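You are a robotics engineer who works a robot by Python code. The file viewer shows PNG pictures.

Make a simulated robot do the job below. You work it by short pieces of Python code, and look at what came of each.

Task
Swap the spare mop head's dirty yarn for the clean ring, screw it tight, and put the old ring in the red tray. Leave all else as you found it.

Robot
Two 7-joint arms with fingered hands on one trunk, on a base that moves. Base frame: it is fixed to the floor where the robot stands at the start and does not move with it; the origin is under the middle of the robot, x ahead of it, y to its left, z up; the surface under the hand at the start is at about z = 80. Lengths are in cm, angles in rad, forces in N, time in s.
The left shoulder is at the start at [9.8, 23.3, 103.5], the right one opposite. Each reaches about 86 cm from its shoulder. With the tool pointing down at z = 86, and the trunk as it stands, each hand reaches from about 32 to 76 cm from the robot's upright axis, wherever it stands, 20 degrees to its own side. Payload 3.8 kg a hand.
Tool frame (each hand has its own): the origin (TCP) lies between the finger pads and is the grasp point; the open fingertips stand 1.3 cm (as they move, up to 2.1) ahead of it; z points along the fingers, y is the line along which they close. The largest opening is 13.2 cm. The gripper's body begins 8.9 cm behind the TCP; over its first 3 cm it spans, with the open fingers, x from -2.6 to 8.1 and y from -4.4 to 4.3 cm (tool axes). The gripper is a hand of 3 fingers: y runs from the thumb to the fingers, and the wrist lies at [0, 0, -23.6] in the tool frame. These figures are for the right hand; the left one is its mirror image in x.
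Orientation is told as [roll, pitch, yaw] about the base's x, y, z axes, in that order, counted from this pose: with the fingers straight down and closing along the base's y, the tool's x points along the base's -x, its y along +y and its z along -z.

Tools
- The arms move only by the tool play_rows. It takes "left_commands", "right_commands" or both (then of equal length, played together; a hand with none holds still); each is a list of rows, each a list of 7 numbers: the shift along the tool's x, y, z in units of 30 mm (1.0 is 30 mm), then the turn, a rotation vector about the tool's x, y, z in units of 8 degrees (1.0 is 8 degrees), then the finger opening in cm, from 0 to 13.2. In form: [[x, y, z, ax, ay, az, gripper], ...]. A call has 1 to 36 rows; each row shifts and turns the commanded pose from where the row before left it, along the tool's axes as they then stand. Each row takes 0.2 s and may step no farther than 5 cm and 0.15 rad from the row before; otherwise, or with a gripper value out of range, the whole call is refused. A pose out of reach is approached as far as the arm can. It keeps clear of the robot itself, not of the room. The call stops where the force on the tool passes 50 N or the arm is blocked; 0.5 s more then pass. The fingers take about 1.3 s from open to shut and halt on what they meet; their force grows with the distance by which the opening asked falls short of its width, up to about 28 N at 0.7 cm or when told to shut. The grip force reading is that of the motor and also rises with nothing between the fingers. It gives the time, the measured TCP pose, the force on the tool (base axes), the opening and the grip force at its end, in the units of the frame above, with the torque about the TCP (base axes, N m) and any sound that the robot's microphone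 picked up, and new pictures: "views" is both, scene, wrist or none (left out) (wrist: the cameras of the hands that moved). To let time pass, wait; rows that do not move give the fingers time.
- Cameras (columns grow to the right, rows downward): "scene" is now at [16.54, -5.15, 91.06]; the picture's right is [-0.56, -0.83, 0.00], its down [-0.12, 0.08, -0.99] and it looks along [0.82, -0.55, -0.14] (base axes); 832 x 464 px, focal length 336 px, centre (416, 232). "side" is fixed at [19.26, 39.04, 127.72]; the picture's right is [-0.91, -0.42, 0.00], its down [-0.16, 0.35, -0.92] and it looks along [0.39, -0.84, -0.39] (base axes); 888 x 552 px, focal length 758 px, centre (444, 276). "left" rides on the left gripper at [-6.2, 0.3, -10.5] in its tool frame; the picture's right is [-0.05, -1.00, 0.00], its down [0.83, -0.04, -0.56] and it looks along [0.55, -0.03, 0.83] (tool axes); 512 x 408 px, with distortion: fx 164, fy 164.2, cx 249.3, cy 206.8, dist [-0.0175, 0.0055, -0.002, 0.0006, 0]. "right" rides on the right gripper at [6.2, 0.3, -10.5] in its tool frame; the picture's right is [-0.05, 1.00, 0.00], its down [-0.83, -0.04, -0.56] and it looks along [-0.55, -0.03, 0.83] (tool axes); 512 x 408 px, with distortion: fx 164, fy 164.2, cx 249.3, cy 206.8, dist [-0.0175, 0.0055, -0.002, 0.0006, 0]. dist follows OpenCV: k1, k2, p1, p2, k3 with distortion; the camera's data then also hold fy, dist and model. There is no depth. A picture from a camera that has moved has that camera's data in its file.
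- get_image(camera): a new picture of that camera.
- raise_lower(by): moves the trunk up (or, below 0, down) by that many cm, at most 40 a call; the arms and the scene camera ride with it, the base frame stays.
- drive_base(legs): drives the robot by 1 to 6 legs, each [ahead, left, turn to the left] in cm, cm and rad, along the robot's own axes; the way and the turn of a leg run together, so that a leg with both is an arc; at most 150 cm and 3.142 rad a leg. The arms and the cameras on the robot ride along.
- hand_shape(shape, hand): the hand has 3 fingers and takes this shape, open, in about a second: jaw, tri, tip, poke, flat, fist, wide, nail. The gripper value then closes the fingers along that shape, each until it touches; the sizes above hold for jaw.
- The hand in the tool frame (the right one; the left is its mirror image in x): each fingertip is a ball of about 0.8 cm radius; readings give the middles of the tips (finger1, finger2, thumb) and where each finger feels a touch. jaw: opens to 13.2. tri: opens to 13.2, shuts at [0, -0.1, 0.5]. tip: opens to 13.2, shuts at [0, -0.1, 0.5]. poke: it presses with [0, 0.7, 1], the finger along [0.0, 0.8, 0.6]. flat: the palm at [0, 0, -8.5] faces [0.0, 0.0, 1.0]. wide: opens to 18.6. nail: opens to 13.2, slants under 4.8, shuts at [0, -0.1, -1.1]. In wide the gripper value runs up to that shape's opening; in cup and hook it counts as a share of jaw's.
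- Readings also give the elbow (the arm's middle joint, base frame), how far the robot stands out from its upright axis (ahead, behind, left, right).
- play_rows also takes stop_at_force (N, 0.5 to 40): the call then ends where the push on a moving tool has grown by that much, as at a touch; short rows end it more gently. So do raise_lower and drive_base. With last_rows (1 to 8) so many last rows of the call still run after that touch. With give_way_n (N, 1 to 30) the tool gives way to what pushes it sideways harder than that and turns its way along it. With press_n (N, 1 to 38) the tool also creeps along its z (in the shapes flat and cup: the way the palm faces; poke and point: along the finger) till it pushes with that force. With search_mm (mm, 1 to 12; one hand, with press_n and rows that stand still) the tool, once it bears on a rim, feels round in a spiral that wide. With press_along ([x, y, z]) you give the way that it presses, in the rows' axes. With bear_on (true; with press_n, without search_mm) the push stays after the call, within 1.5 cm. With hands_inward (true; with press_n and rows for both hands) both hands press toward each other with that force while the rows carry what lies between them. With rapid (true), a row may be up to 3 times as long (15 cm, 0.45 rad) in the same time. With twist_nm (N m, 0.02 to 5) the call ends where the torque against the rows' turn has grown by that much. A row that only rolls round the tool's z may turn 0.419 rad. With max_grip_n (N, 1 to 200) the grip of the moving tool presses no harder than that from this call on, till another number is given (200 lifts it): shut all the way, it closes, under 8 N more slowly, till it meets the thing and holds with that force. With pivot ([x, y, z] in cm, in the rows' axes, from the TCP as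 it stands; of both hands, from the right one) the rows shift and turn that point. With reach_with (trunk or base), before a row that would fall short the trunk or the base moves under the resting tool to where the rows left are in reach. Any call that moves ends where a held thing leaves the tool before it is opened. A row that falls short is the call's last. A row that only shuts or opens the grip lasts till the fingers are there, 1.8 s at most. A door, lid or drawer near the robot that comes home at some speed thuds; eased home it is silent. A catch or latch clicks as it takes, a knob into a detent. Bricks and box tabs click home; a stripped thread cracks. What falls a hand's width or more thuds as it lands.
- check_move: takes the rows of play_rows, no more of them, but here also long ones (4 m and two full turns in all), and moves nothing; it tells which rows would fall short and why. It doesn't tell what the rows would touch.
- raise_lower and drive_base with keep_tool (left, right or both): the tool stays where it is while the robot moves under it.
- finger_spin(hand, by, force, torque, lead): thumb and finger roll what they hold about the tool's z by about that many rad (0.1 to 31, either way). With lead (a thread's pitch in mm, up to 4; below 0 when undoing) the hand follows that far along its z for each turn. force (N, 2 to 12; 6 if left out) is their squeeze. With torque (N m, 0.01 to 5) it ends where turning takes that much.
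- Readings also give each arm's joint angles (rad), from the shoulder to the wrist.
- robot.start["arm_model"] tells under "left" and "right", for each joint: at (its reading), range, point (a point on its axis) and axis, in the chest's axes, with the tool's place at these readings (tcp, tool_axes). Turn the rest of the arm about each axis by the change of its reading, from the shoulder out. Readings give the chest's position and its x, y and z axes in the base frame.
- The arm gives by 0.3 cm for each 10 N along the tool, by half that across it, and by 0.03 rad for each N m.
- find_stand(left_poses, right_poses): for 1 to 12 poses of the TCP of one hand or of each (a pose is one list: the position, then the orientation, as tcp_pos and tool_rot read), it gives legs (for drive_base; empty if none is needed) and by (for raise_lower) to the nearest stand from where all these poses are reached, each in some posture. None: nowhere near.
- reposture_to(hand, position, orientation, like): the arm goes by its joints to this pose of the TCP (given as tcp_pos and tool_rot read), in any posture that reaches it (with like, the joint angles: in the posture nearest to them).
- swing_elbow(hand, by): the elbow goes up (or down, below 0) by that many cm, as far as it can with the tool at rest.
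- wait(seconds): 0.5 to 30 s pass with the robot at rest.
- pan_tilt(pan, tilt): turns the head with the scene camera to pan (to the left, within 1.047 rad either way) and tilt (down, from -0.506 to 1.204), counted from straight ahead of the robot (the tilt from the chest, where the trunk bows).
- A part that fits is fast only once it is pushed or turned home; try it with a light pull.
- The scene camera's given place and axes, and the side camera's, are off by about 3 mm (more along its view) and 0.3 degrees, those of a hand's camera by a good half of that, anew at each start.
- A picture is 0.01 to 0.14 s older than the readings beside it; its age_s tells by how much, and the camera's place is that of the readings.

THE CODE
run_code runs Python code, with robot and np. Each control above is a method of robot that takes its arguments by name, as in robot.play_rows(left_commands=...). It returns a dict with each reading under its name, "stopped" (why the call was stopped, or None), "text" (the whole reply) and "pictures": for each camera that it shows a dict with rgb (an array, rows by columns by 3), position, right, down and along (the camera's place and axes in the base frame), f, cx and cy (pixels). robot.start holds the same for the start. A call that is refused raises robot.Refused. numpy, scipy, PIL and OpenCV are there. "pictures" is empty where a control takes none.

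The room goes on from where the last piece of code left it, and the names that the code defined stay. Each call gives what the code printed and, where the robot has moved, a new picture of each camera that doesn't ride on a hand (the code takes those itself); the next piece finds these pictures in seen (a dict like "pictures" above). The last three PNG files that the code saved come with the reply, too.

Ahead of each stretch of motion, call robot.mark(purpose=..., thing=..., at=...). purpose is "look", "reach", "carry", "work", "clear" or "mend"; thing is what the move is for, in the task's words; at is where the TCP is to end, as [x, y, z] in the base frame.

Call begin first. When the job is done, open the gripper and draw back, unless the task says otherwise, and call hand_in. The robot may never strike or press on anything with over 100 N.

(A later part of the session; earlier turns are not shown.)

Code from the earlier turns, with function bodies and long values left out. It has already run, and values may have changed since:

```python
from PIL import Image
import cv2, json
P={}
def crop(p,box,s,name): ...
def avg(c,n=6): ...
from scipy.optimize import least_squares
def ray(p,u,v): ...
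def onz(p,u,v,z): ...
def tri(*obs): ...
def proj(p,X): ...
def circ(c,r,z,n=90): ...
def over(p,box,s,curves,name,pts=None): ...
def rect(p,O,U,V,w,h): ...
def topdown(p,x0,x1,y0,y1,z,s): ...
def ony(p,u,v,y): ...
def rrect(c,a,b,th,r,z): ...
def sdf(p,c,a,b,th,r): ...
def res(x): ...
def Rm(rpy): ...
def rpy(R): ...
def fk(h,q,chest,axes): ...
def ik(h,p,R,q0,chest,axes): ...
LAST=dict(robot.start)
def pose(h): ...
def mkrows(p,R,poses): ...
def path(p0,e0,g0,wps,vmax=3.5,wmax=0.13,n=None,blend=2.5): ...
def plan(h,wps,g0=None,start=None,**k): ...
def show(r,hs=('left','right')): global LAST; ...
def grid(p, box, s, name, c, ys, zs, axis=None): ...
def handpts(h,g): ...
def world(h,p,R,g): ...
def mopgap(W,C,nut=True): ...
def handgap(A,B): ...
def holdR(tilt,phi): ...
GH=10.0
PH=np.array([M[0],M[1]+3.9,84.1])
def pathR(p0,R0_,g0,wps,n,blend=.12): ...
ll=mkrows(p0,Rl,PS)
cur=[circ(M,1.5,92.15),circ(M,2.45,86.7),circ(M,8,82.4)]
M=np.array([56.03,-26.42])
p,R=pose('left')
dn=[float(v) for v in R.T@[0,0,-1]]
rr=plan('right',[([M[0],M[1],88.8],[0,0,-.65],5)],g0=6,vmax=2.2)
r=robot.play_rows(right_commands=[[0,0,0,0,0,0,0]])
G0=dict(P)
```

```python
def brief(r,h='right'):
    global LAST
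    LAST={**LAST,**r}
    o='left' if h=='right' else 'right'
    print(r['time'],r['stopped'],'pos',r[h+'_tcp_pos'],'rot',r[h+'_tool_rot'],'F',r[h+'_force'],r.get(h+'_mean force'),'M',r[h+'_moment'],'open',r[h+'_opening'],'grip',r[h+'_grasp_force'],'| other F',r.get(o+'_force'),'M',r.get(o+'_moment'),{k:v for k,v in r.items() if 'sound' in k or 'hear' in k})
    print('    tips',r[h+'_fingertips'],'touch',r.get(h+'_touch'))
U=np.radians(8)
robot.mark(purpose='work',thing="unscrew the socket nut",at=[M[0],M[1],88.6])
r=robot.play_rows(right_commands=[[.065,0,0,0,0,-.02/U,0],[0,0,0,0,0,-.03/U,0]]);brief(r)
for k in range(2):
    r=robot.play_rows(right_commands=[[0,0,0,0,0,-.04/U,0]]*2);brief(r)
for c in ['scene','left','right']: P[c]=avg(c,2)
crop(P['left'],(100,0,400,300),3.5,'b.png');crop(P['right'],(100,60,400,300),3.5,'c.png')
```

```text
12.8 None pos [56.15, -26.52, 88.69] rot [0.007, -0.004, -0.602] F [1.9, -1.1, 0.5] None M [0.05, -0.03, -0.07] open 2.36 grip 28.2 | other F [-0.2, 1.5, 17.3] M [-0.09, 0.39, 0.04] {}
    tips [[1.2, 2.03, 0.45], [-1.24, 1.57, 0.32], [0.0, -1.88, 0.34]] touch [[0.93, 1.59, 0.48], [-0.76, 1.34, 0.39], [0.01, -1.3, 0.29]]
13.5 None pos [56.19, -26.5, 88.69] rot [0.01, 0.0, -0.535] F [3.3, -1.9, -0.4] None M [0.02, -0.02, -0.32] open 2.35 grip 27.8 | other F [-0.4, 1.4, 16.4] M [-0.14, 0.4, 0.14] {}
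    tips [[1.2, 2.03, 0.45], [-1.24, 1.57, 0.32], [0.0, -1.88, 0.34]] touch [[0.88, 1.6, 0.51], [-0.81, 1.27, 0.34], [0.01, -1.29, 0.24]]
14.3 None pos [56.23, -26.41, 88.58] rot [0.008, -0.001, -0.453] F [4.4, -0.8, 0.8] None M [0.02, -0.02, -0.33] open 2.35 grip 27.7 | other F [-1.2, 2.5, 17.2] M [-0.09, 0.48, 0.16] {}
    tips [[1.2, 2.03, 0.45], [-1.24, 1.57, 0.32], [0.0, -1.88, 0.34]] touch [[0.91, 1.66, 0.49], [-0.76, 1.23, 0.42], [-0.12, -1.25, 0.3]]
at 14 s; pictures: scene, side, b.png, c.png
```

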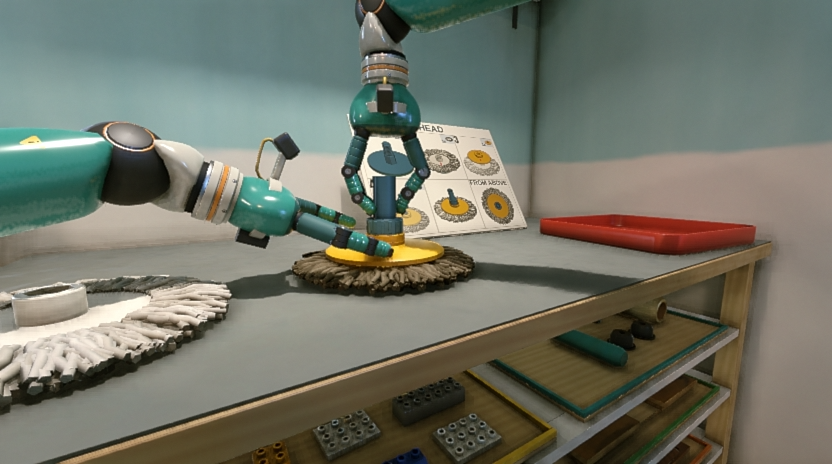

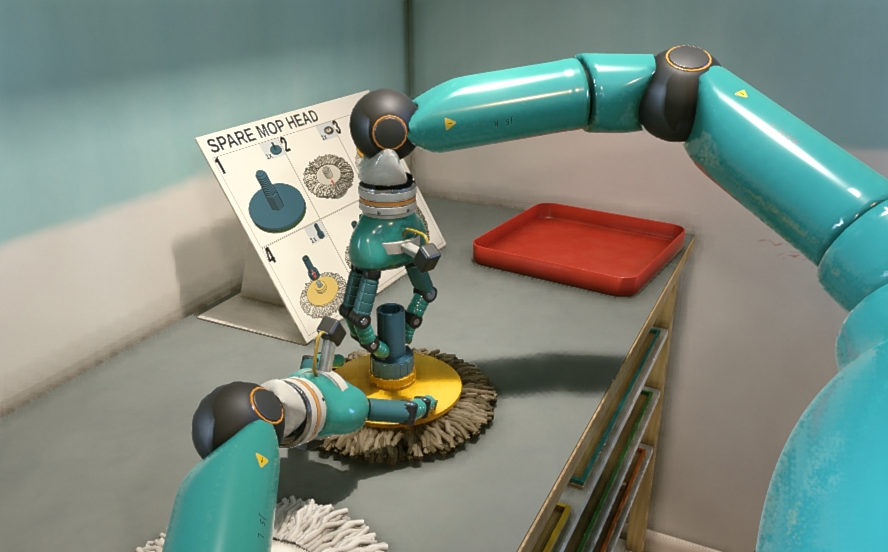

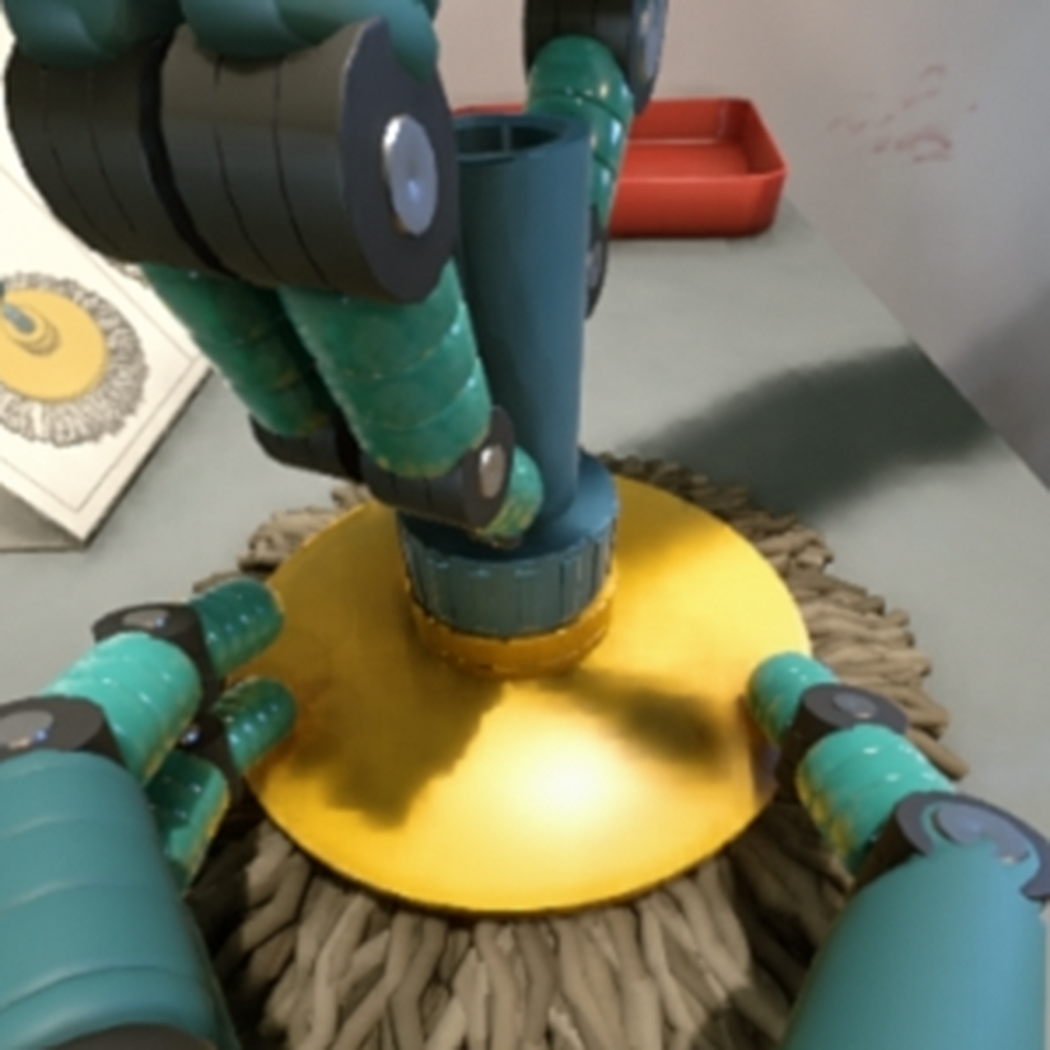

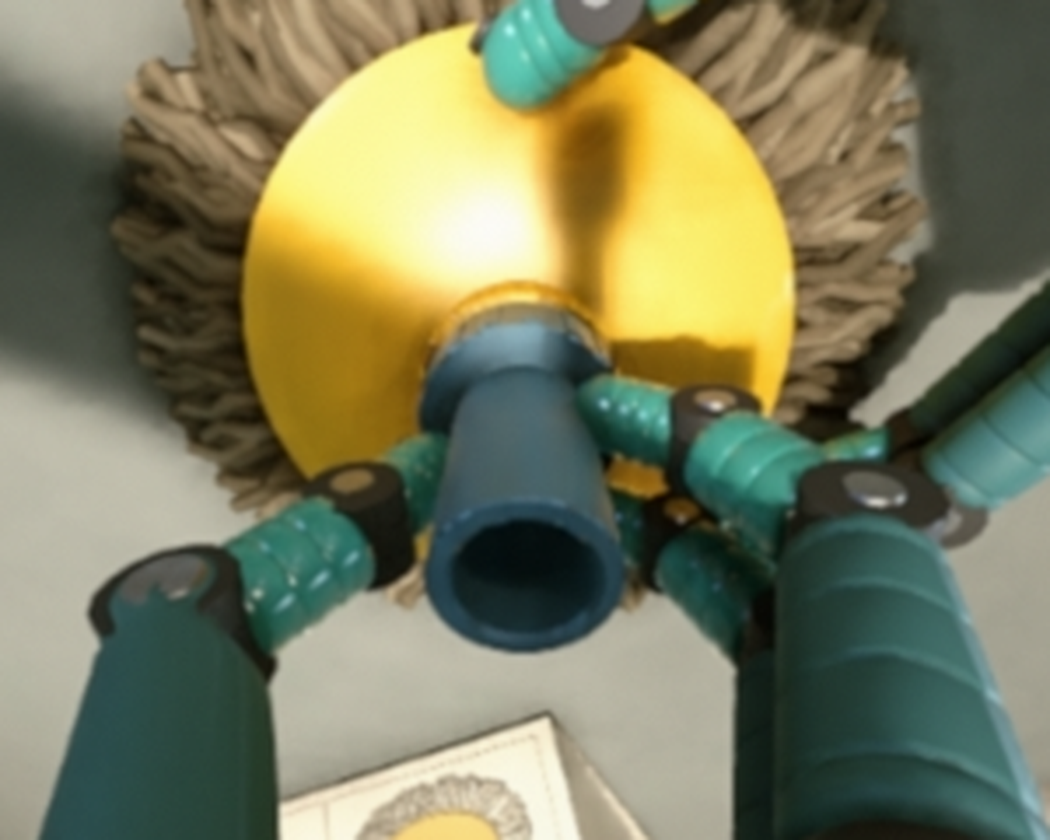

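```python
P['left']=avg('left',6)
a=Image.fromarray(G0['left']['rgb']).crop((205,135,285,200)).resize((800,650),Image.LANCZOS)
b=Image.fromarray(P['left']['rgb']).crop((205,135,285,200)).resize((800,650),Image.LANCZOS)
im=Image.new('RGB',(800,1300));im.paste(a,(0,0));im.paste(b,(0,650));im=im.point(lambda v:min(255,int(v*1.8)));im.save('a.png')
a=Image.fromarray(G0['left']['rgb']).crop((200,25,280,55)).resize((800,300),Image.LANCZOS)
b=Image.fromarray(P['left']['rgb']).crop((200,25,280,55)).resize((800,300),Image.LANCZOS)
im=Image.new('RGB',(800,600));im.paste(a,(0,0));im.paste(b,(0,300));im=im.point(lambda v:min(255,int(v*1.8)));im.save('b.png')
```

```text
at 14 s; pictures: a.png, b.png
```

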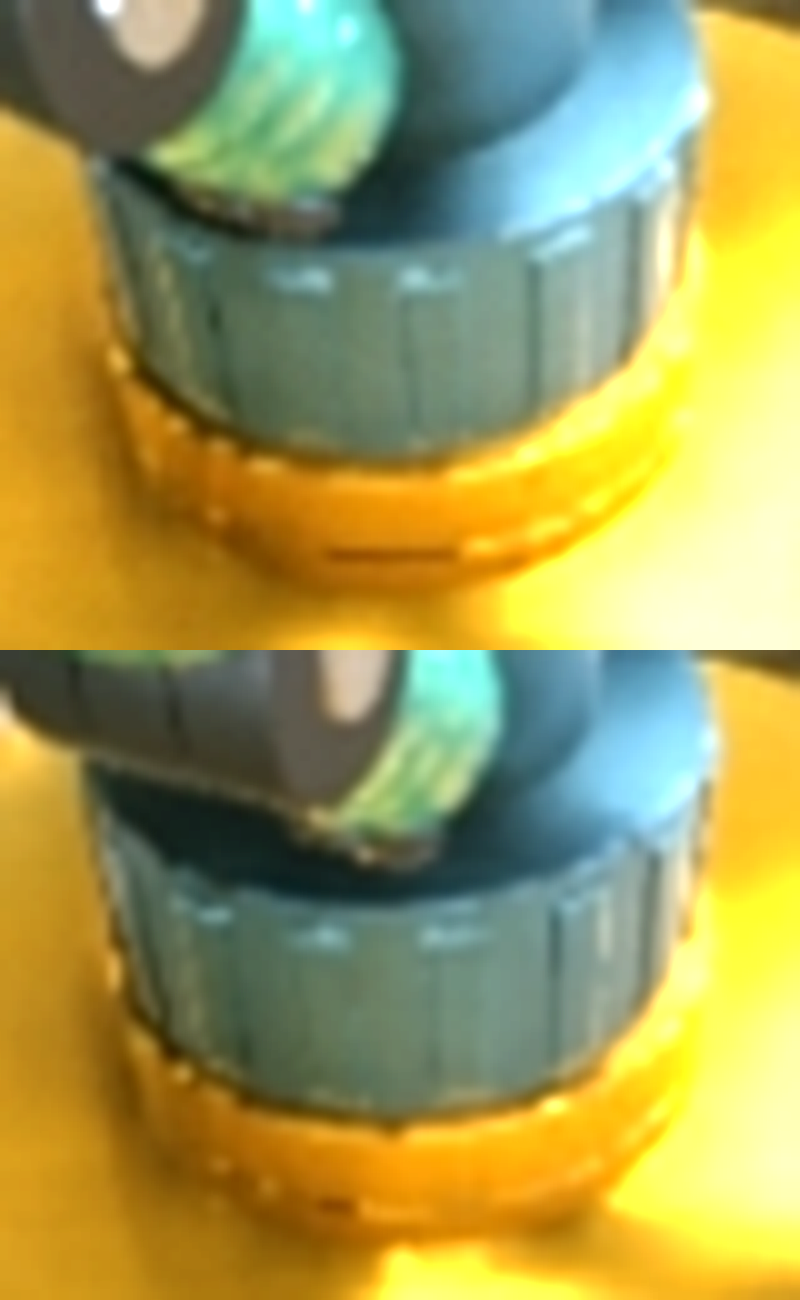

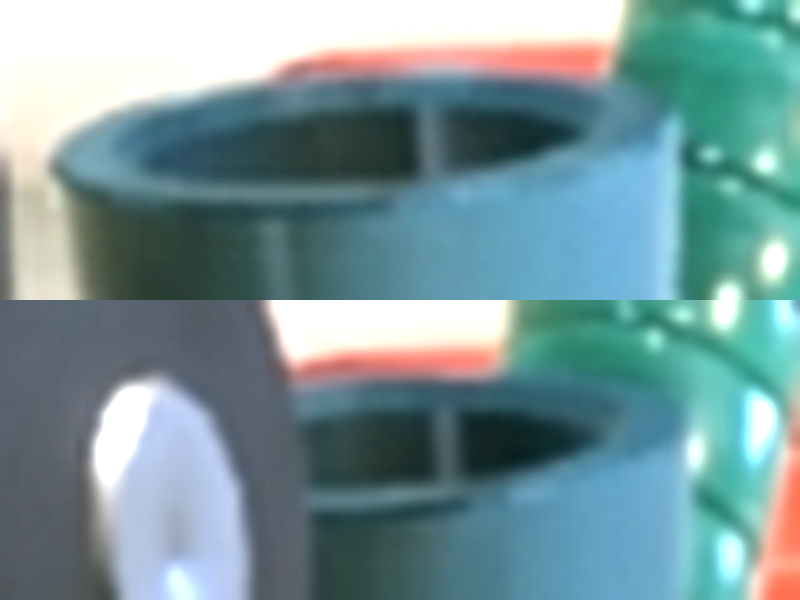

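```python
def knurl(p,name=None,C=None,z0=84.9,z1=86.4):
    C=M if C is None else C
    th=np.radians(np.linspace(30,150,720));zz=np.linspace(z1,z0,90)
    X=np.stack([C[0]+2.47*np.cos(th)[None,:]+0*zz[:,None],C[1]+2.47*np.sin(th)[None,:]+0*zz[:,None],zz[:,None]+0*th[None,:]],-1)
    uv=proj(p,X.reshape(-1,3)).reshape(90,720,2).astype(np.float32)-.5
    return cv2.remap(p['rgb'],uv[...,0],uv[...,1],cv2.INTER_CUBIC)
ks=[knurl(G0['left']),knurl(P['left'])]
for k in range(2):
    r=robot.play_rows(right_commands=[[0,0,0,0,0,-.05/U,0]]*3);brief(r)
    P['left']=avg('left',4);ks.append(knurl(P['left']))
Image.fromarray(np.clip(np.vstack(ks).astype(float)*2,0,255).astype(np.uint8)).resize((1440,720)).save('a.png')
crop(P['left'],(100,0,400,300),3.5,'b.png')
```

```text
15.3 None pos [56.24, -26.43, 88.58] rot [0.006, 0.002, -0.304] F [3.5, 0.3, -0.8] None M [0.02, 0.0, -0.3] open 2.35 grip 28.3 | other F [-1.4, 1.2, 16.7] M [-0.1, 0.43, 0.14] {}
    tips [[1.2, 2.03, 0.45], [-1.24, 1.57, 0.32], [0.0, -1.88, 0.34]] touch [[0.88, 1.49, 0.47], [-0.79, 1.25, 0.42], [0.03, -1.32, 0.28]]
16.3 None pos [56.23, -26.38, 88.59] rot [0.008, -0.008, -0.148] F [3.6, -1.0, -0.9] None M [0.03, -0.01, -0.11] open 2.35 grip 27.8 | other F [-2.5, 0.4, 17.4] M [-0.16, 0.46, 0.02] {}
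    tips [[1.2, 2.03, 0.45], [-1.24, 1.57, 0.32], [0.0, -1.88, 0.34]] touch [[0.81, 1.63, 0.56], [-0.77, 1.3, 0.35], [0.0, -1.3, 0.34]]
at 16 s; pictures: scene, side, a.png, b.png
```

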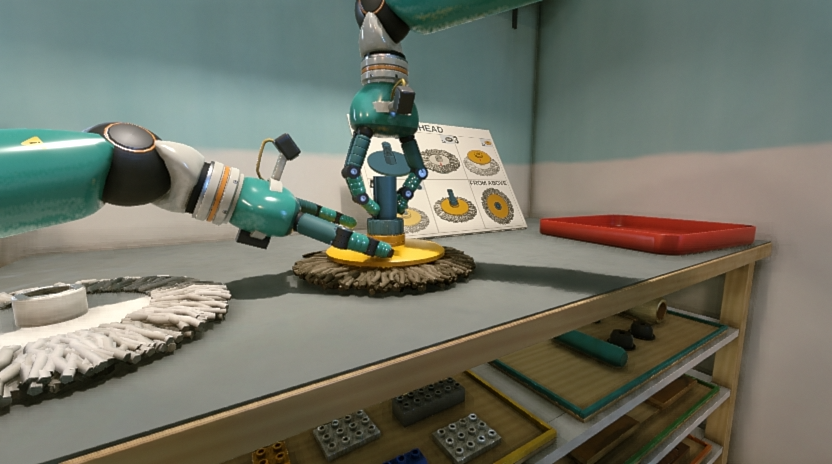

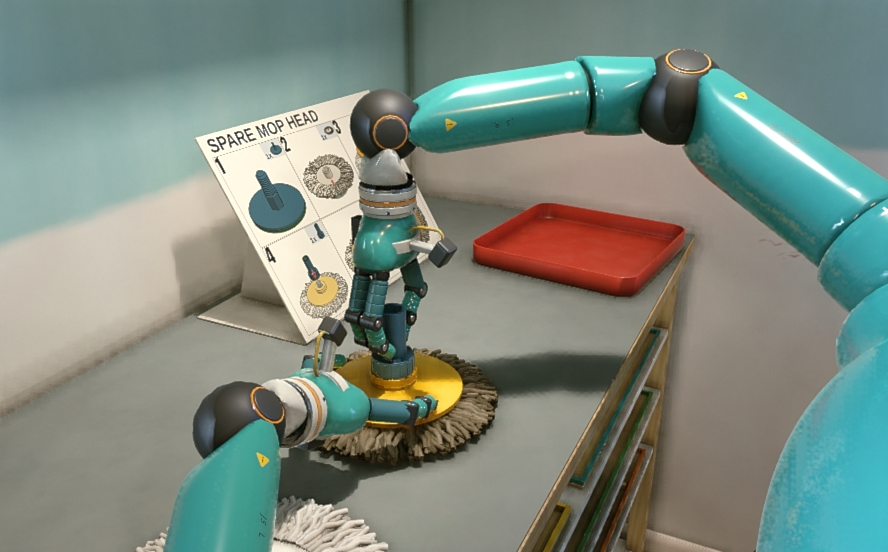

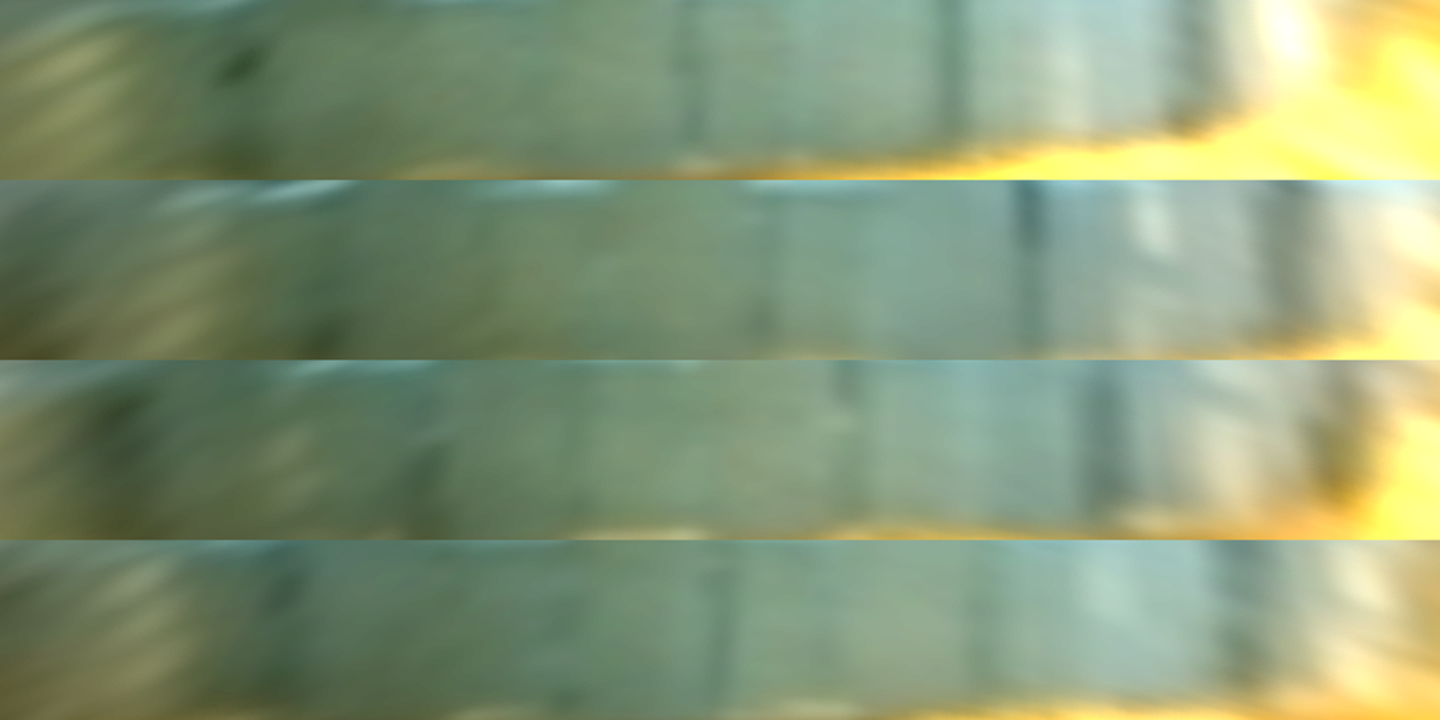

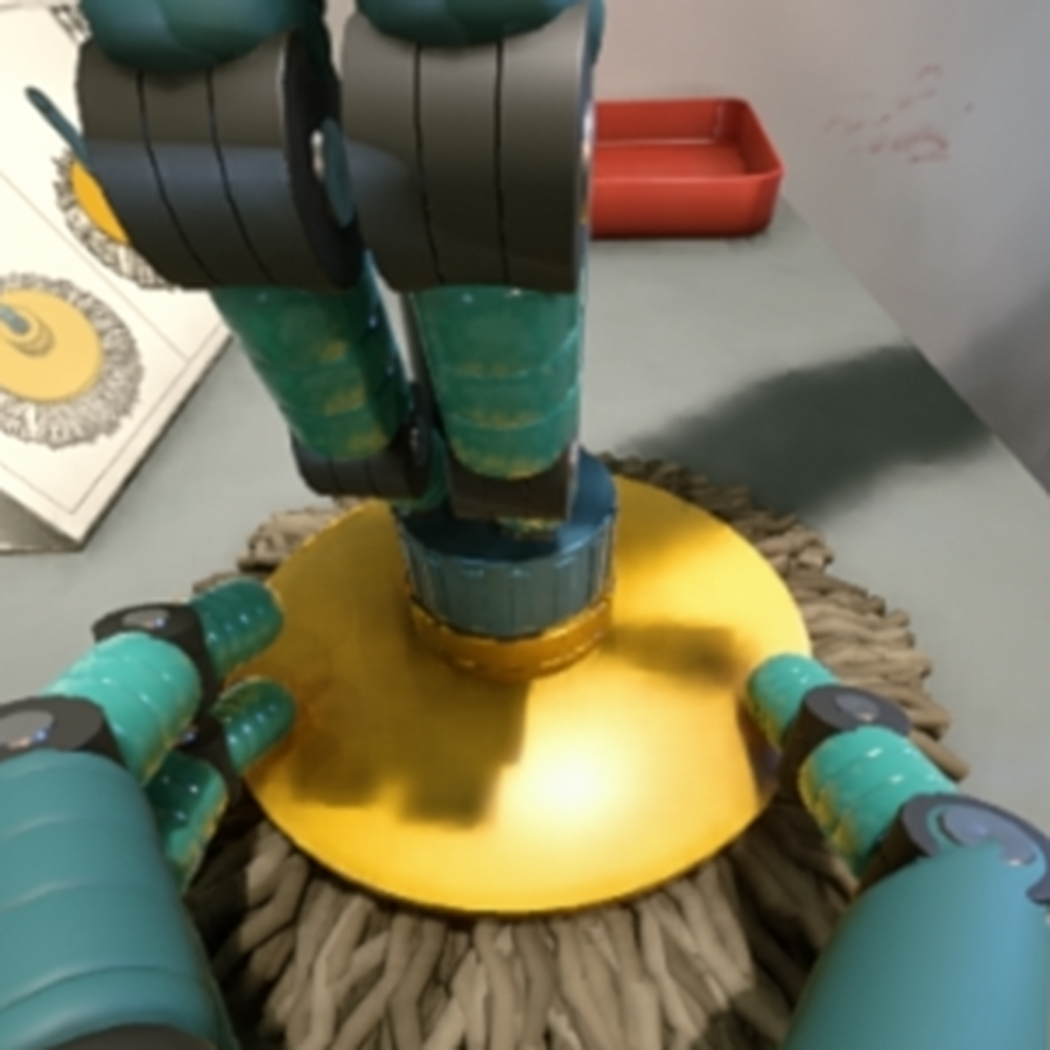

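```python
from scipy.ndimage import map_coordinates, gaussian_filter
def sample(img,uv): return map_coordinates(img,[uv[:,1]-.5,uv[:,0]-.5],order=1,mode='nearest')
def edgepts(p,feat,C,r,z,w=.5,angs=None,sign=-1,thr=0):
    out=[];rs=np.linspace(r-w,r+w,41)
    for a in (np.linspace(0,2*np.pi,72,endpoint=False) if angs is None else angs):
        X=np.c_[C[0]+rs*np.cos(a),C[1]+rs*np.sin(a),np.full(41,z)];uv=proj(p,X)
        h,wd=feat.shape
        if uv.min()<1 or uv[:,0].max()>wd-2 or uv[:,1].max()>h-2: continue
        v=sample(feat,uv);g=sign*np.gradient(gaussian_filter(v,2));i=g.argmax()
        if 2<i<38 and sign*(v[min(i+10,40)]-v[max(i-10,0)])>thr: out.append(X[i,:2])
    return np.array(out)
def fitc(pts,C,r):
    f=least_squares(lambda x:np.linalg.norm(pts-x[:2],axis=1)-x[2],[*C,r],loss='cauchy',f_scale=.04);return f.x,len(pts),np.median(np.abs(f.fun))
def yel(p):
    a=p['rgb'].astype(float);return (a[...,0]-a[...,2])/(a.sum(2)+30)*300
def lum(p): return p['rgb'].astype(float).mean(2)
P['right']=avg('right',4)
for nm,p in [('G0',G0['right']),('now',P['right'])]:
    print(nm,'disc',fitc(edgepts(p,yel(p),M,8,82.5,w=.7,thr=15),M,8),'bore',fitc(edgepts(p,lum(p),M,1.12,92.3,w=.35,sign=1,thr=5),M,1.12))
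p,R=pose('right')
c=fitc(edgepts(P['right'],lum(P['right']),M,1.12,92.3,w=.35,sign=1,thr=5),M,1.12)[0]
print(R.T@(np.r_[c[:2],p[2]]-p))
over(P['right'],(170,90,340,270),6,[circ(c,c[2],92.3),circ(c,1.58,92.3),circ(c,2.45,86.7),circ(c,8,82.5)],'a.png')
```

```text
G0 disc (array([ 55.969, -26.687,   8.236]), 38, np.float64(0.026473770218076176)) bore (array([ 55.946, -26.535,   1.17 ]), 69, np.float64(0.015565840669203856))
now disc (array([ 55.922, -26.503,   8.223]), 43, np.float64(0.0329247052383721)) bore (array([ 56.014, -26.438,   1.378]), 67, np.float64(0.028087625338467426))
[ 0.205 -0.089 -0.002]
at 16 s; pictures: a.png
```

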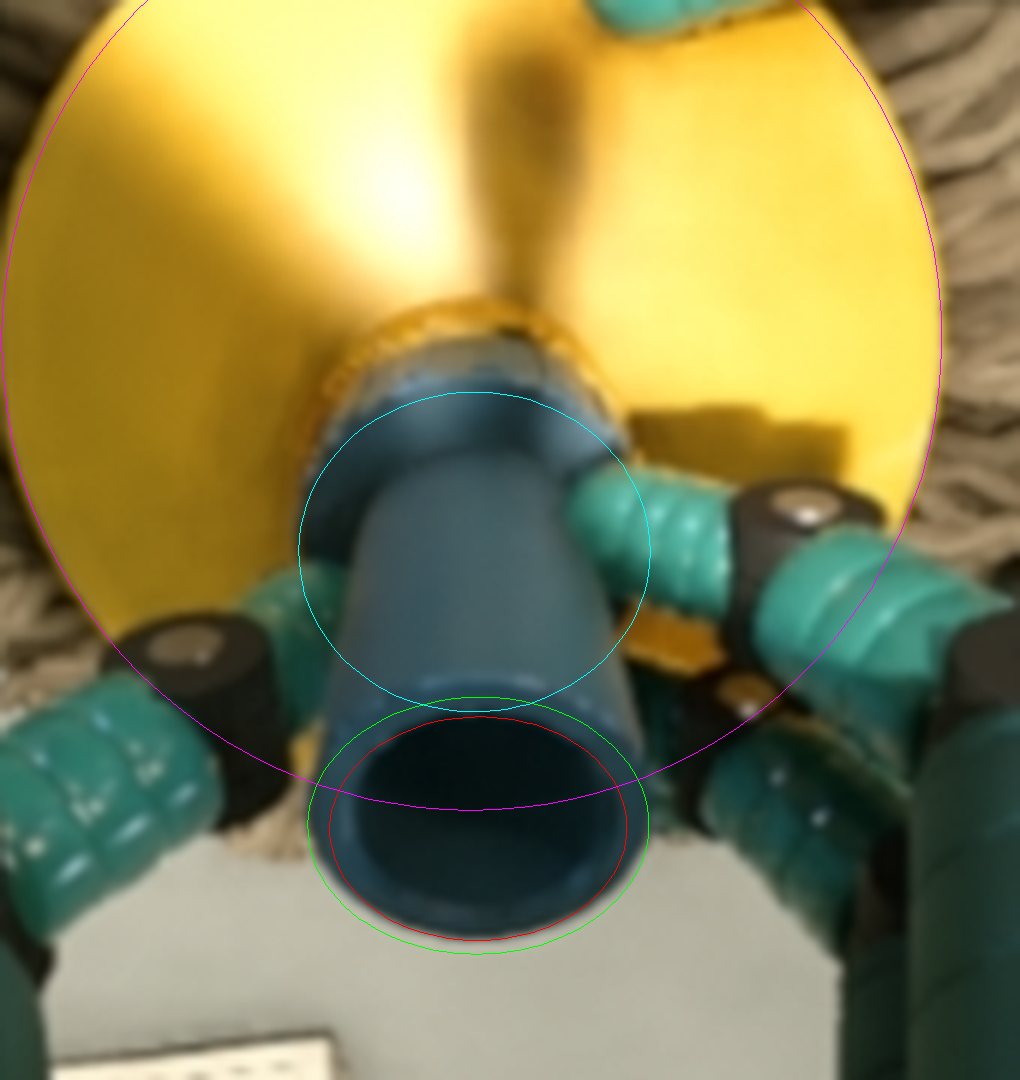

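```python
def spin(ang,lead=.3,g=0,step=.38,ease=True):
    # ang>0: about tool z (clockwise from above, screws in)
    n=int(np.ceil(abs(ang)/step))+(1 if ease else 0);w=np.ones(n)
    if ease and n>2: w[0]=.5;w[-1]=.5
    return [[0,0,float(a*lead/(2*np.pi)/3),0,0,float(a/U),g] for a in w/w.sum()*ang]
PV=[.3,.08,0]
r=robot.play_rows(right_commands=spin(-2.6),pivot=PV);brief(r)
for c in ['scene','left']: P[c]=avg(c,2)
crop(P['left'],(100,0,400,300),3.5,'b.png')
```

```text
18.3 None pos [55.7, -26.04, 88.85] rot [-0.006, 0.001, 2.459] F [-0.2, 2.8, -0.5] None M [-0.04, 0.0, -0.02] open 2.35 grip 28.3 | other F [-2.4, -0.2, 17.0] M [-0.14, 0.56, -0.18] {}
    tips [[1.2, 2.03, 0.45], [-1.21, 1.44, 0.42], [0.0, -1.88, 0.34]] touch [[0.95, 1.59, 0.45], [-0.66, 1.29, 0.4], [0.0, -1.3, 0.3]]
at 18 s; pictures: scene, side, b.png
```

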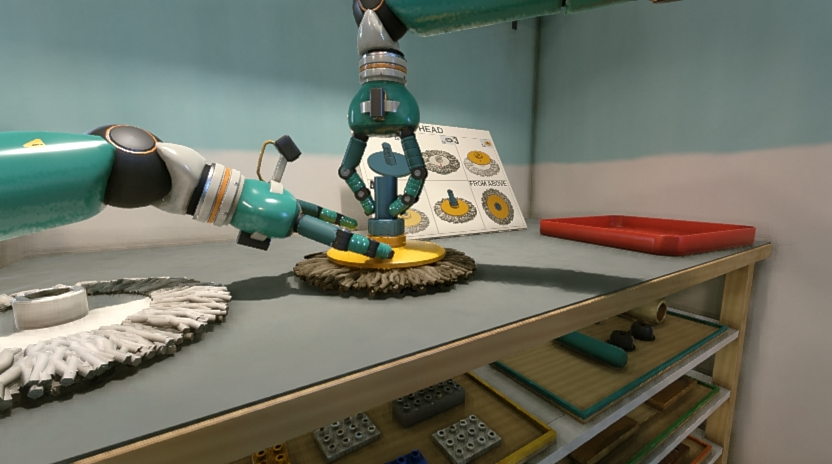

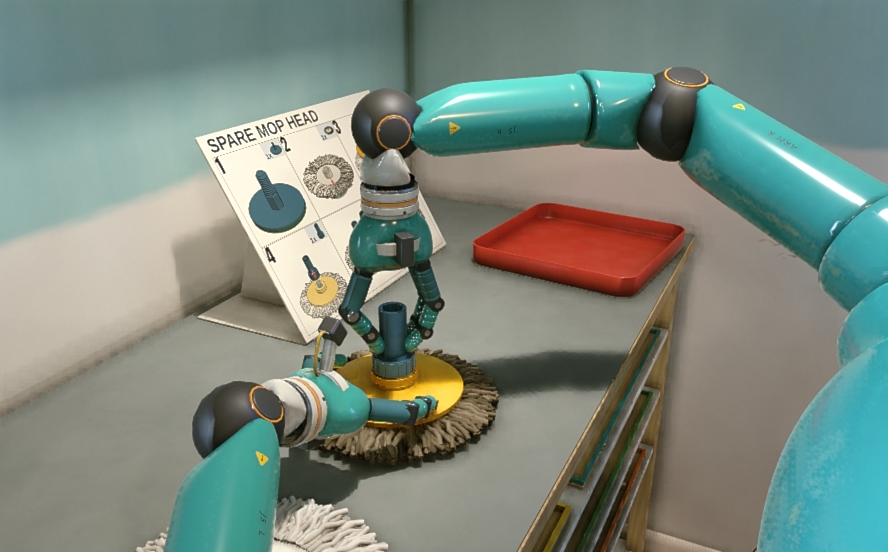

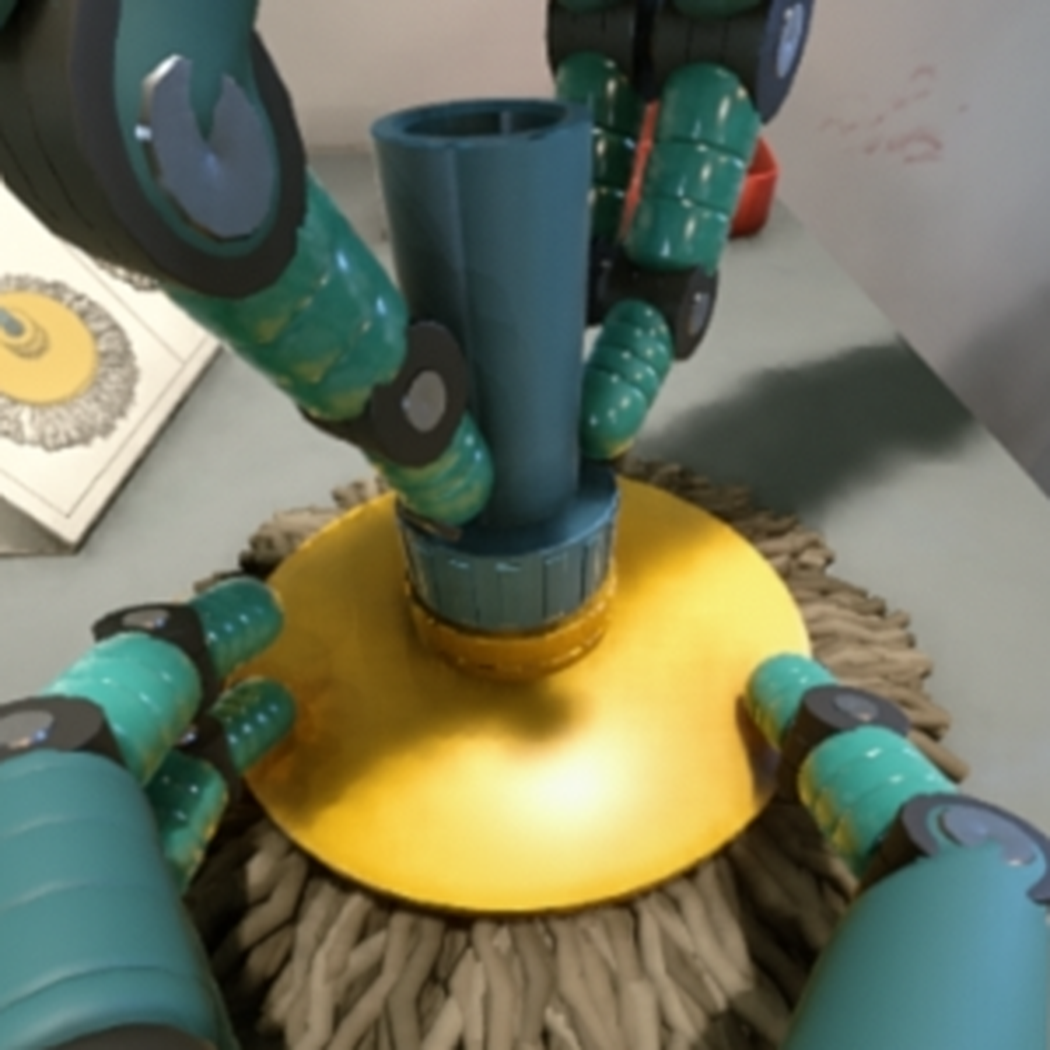

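```python
print([l for l in r['text'].split('\n') if 'allow' in l or 'joint angles' in l or 'chest' in l])
r=robot.play_rows(right_commands=spin(-2.5),pivot=PV);brief(r)
print([l for l in r['text'].split('\n') if 'allow' in l or 'joint angles' in l or 'chest' in l or 'left_tcp' in l])
for c in ['scene','left','side']: P[c]=avg(c,3)
crop(P['left'],(100,0,400,300),3.5,'b.png');crop(P['scene'],(300,160,470,300),7,'a.png')
```

```text
['left_joint angles: [1.597, 0.389, -0.819, 1.29, -1.414, 0.784, -2.457]', 'right_joint angles: [-0.84, 2.524, 1.508, 1.428, -1.251, 1.527, -0.213]', "right joints allow a turn about the tool's z of: [3.142, -2.793]", 'chest position: [4.91, 0.14, 102.79]', 'chest axes: [[0.8594, -0.0003, -0.5113], [0.0, 1.0, -0.0006], [0.5113, 0.0005, 0.8594]]']
20.4 None pos [55.86, -26.5, 88.86] rot [0.004, 0.003, -1.326] F [-0.8, -1.2, -1.9] None M [-0.01, -0.03, -0.05] open 2.35 grip 28.4 | other F [-2.5, 0.6, 16.6] M [-0.15, 0.47, 0.01] {}
    tips [[1.2, 2.03, 0.45], [-1.24, 1.59, 0.41], [0.05, -1.86, 0.42]] touch [[0.86, 1.61, 0.49], [-0.67, 1.31, 0.33], [0.0, -1.27, 0.41]]
['left_tcp_pos: [55.73, -22.68, 84.68]', 'left_joint angles: [1.6, 0.391, -0.819, 1.295, -1.415, 0.784, -2.449]', 'right_joint angles: [-0.834, 2.517, 1.508, 1.415, -1.25, 1.538, -2.73]', "right joints allow a turn about the tool's z of: [5.76, -0.175]", 'chest position: [5.09, 0.09, 102.5]', 'chest axes: [[0.8584, -0.0002, -0.5129], [0.0, 1.0, -0.0003], [0.5129, 0.0002, 0.8584]]']
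at 20 s; pictures: scene, side, b.png, a.png
```

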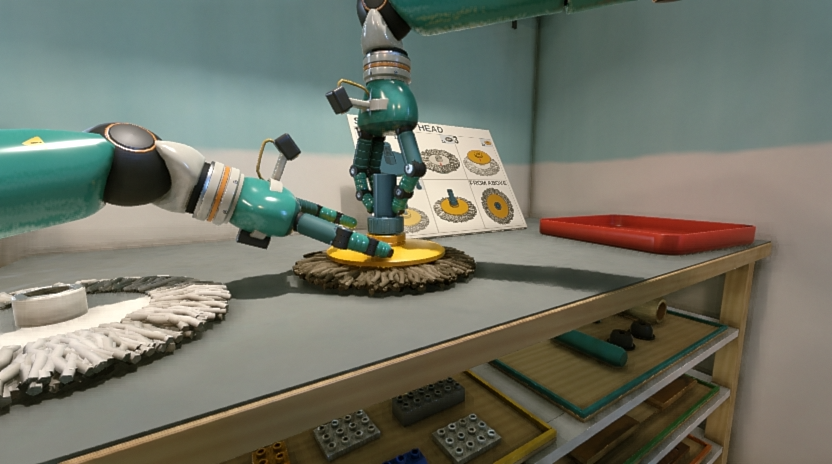

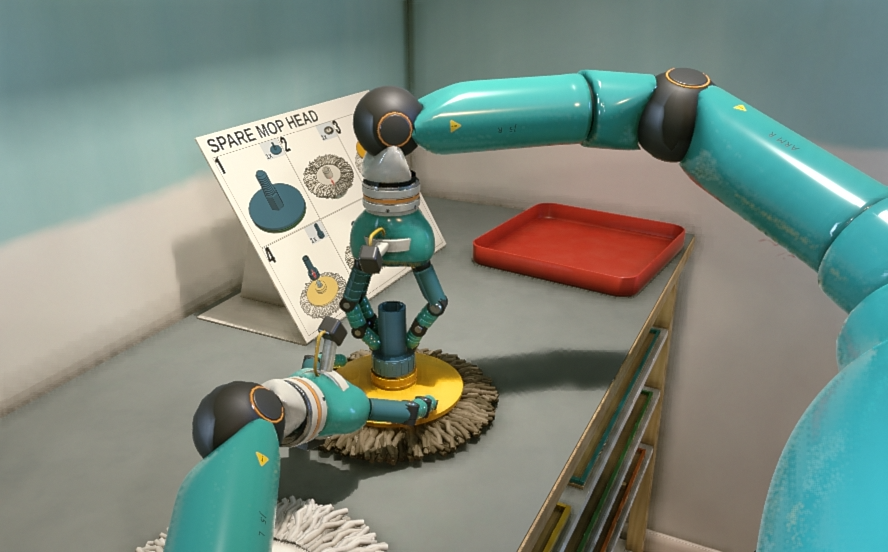

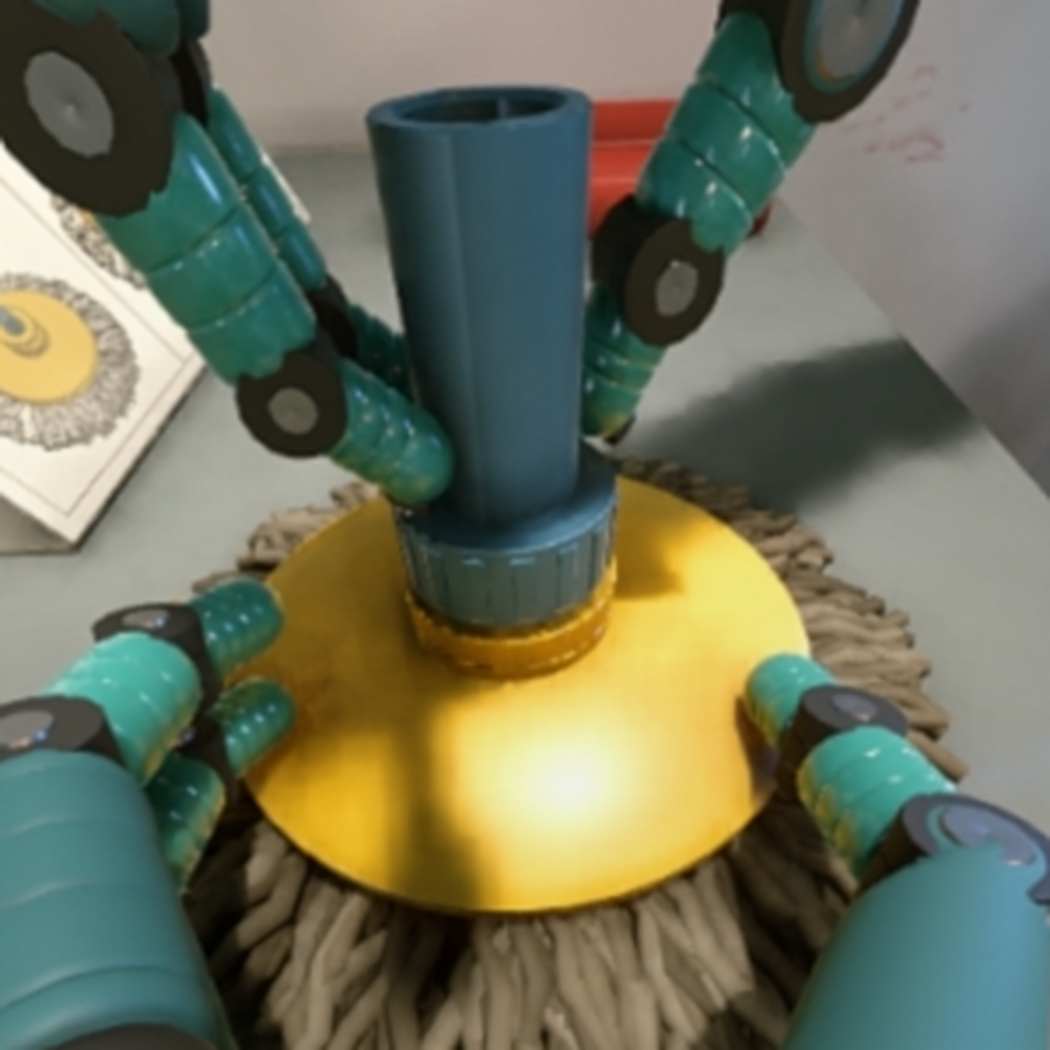

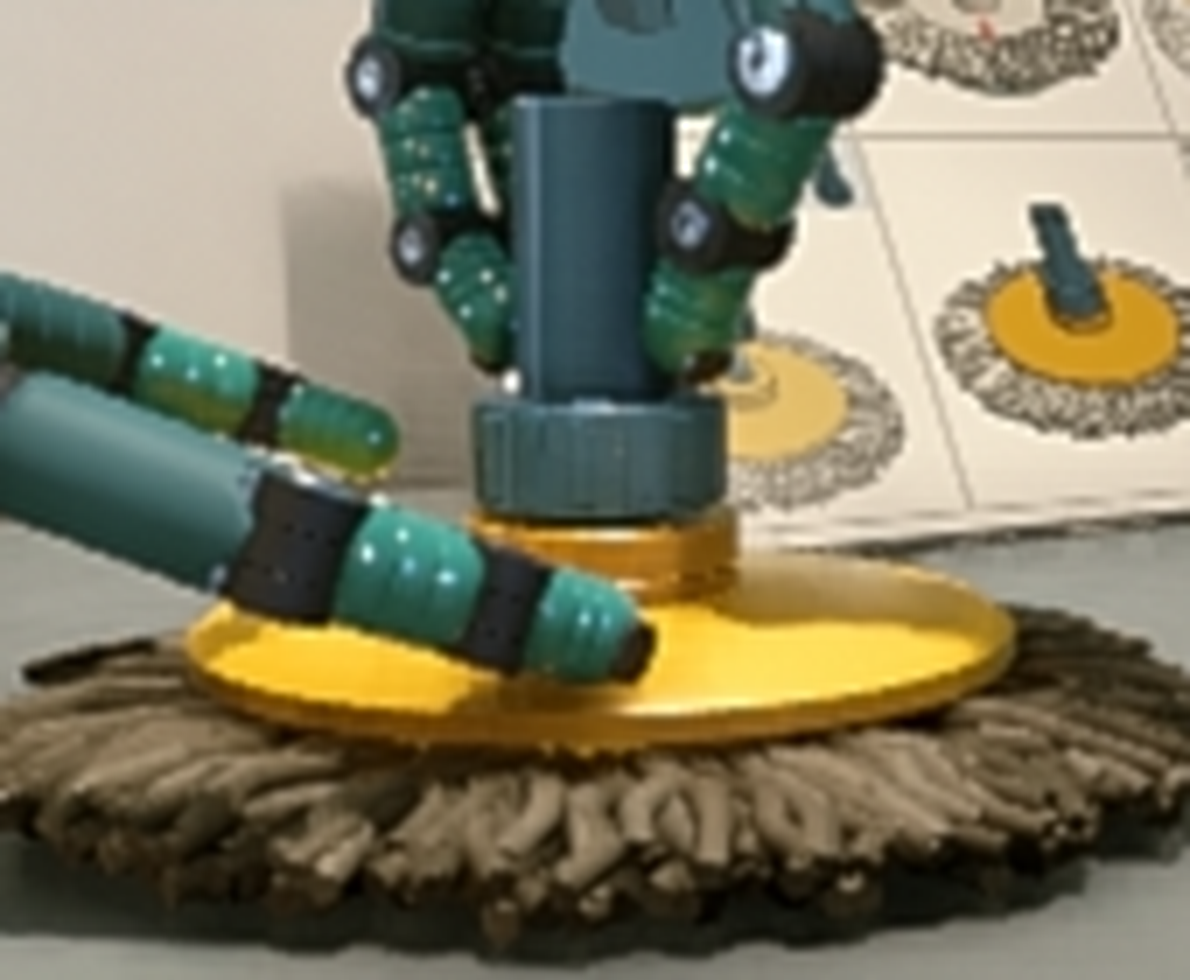

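```python
def rewind(ang,g=4.6,shift=(0,0,0),pv=(0,0,0)):
    rows=[[0,0,0,0,0,0,g]]+spin(ang,lead=0,g=g,step=.41)
    rows[1][0:3]=[float(s/3) for s in shift]
    return rows
def still(n,g=0): return [[0,0,0,0,0,0,g]]*n
robot.mark(purpose='work',thing="unscrew the socket nut",at=[55.9,-26.3,89.2])
rows=rewind(5.6,shift=(.28,0,0))
r=robot.play_rows(right_commands=rows);brief(r)
r=robot.play_rows(right_commands=still(1));brief(r)
```

```text
Traceback (most recent call last):
  File "code22", line 9, in <module>
    r=robot.play_rows(right_commands=rows);brief(r)
Refused: row 2 steps farther than a row can; nothing moved
at 20 s; pictures: scene, side
```

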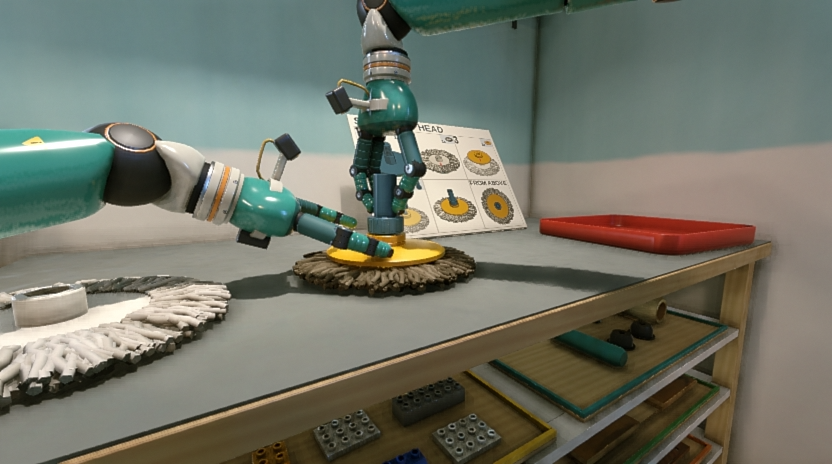

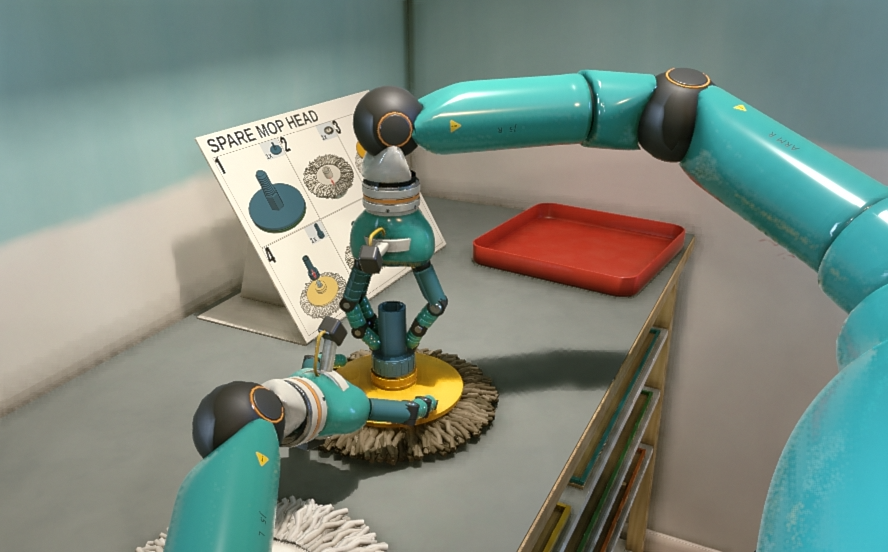

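```python
def rewind(ang,g=4.6,shift=(0,0,0)):
    a0=np.sign(ang)*.14
    rest=ang-a0;n=int(np.ceil(abs(rest)/.41+.5));w=np.ones(n);w[-1]=.5
    return [[0,0,0,0,0,0,g],[*[float(s/3) for s in shift],0,0,float(a0/U),g]]+[[0,0,0,0,0,float(a/U),g] for a in w/w.sum()*rest]
r=robot.play_rows(right_commands=rewind(5.6,shift=(.28,0.05,0))+still(1));brief(r)
P['right']=avg('right',3);crop(P['right'],(100,60,400,300),3.5,'c.png')
```

```text
27.5 None pos [55.65, -26.28, 88.93] rot [0.007, 0.001, -0.641] F [-1.3, -0.3, 0.5] None M [0.02, 0.0, 0.01] open 2.25 grip 25.3 | other F [-0.6, -0.9, 15.7] M [-0.13, 0.4, 0.02] {}
    tips [[1.27, 1.83, 0.51], [-1.17, 1.91, 0.53], [0.05, -1.86, 0.42]] touch [[0.83, 1.42, 0.47], [-0.77, 1.51, 0.44], [-0.14, -1.39, 0.39]]
at 27 s; pictures: scene, side, c.png
```

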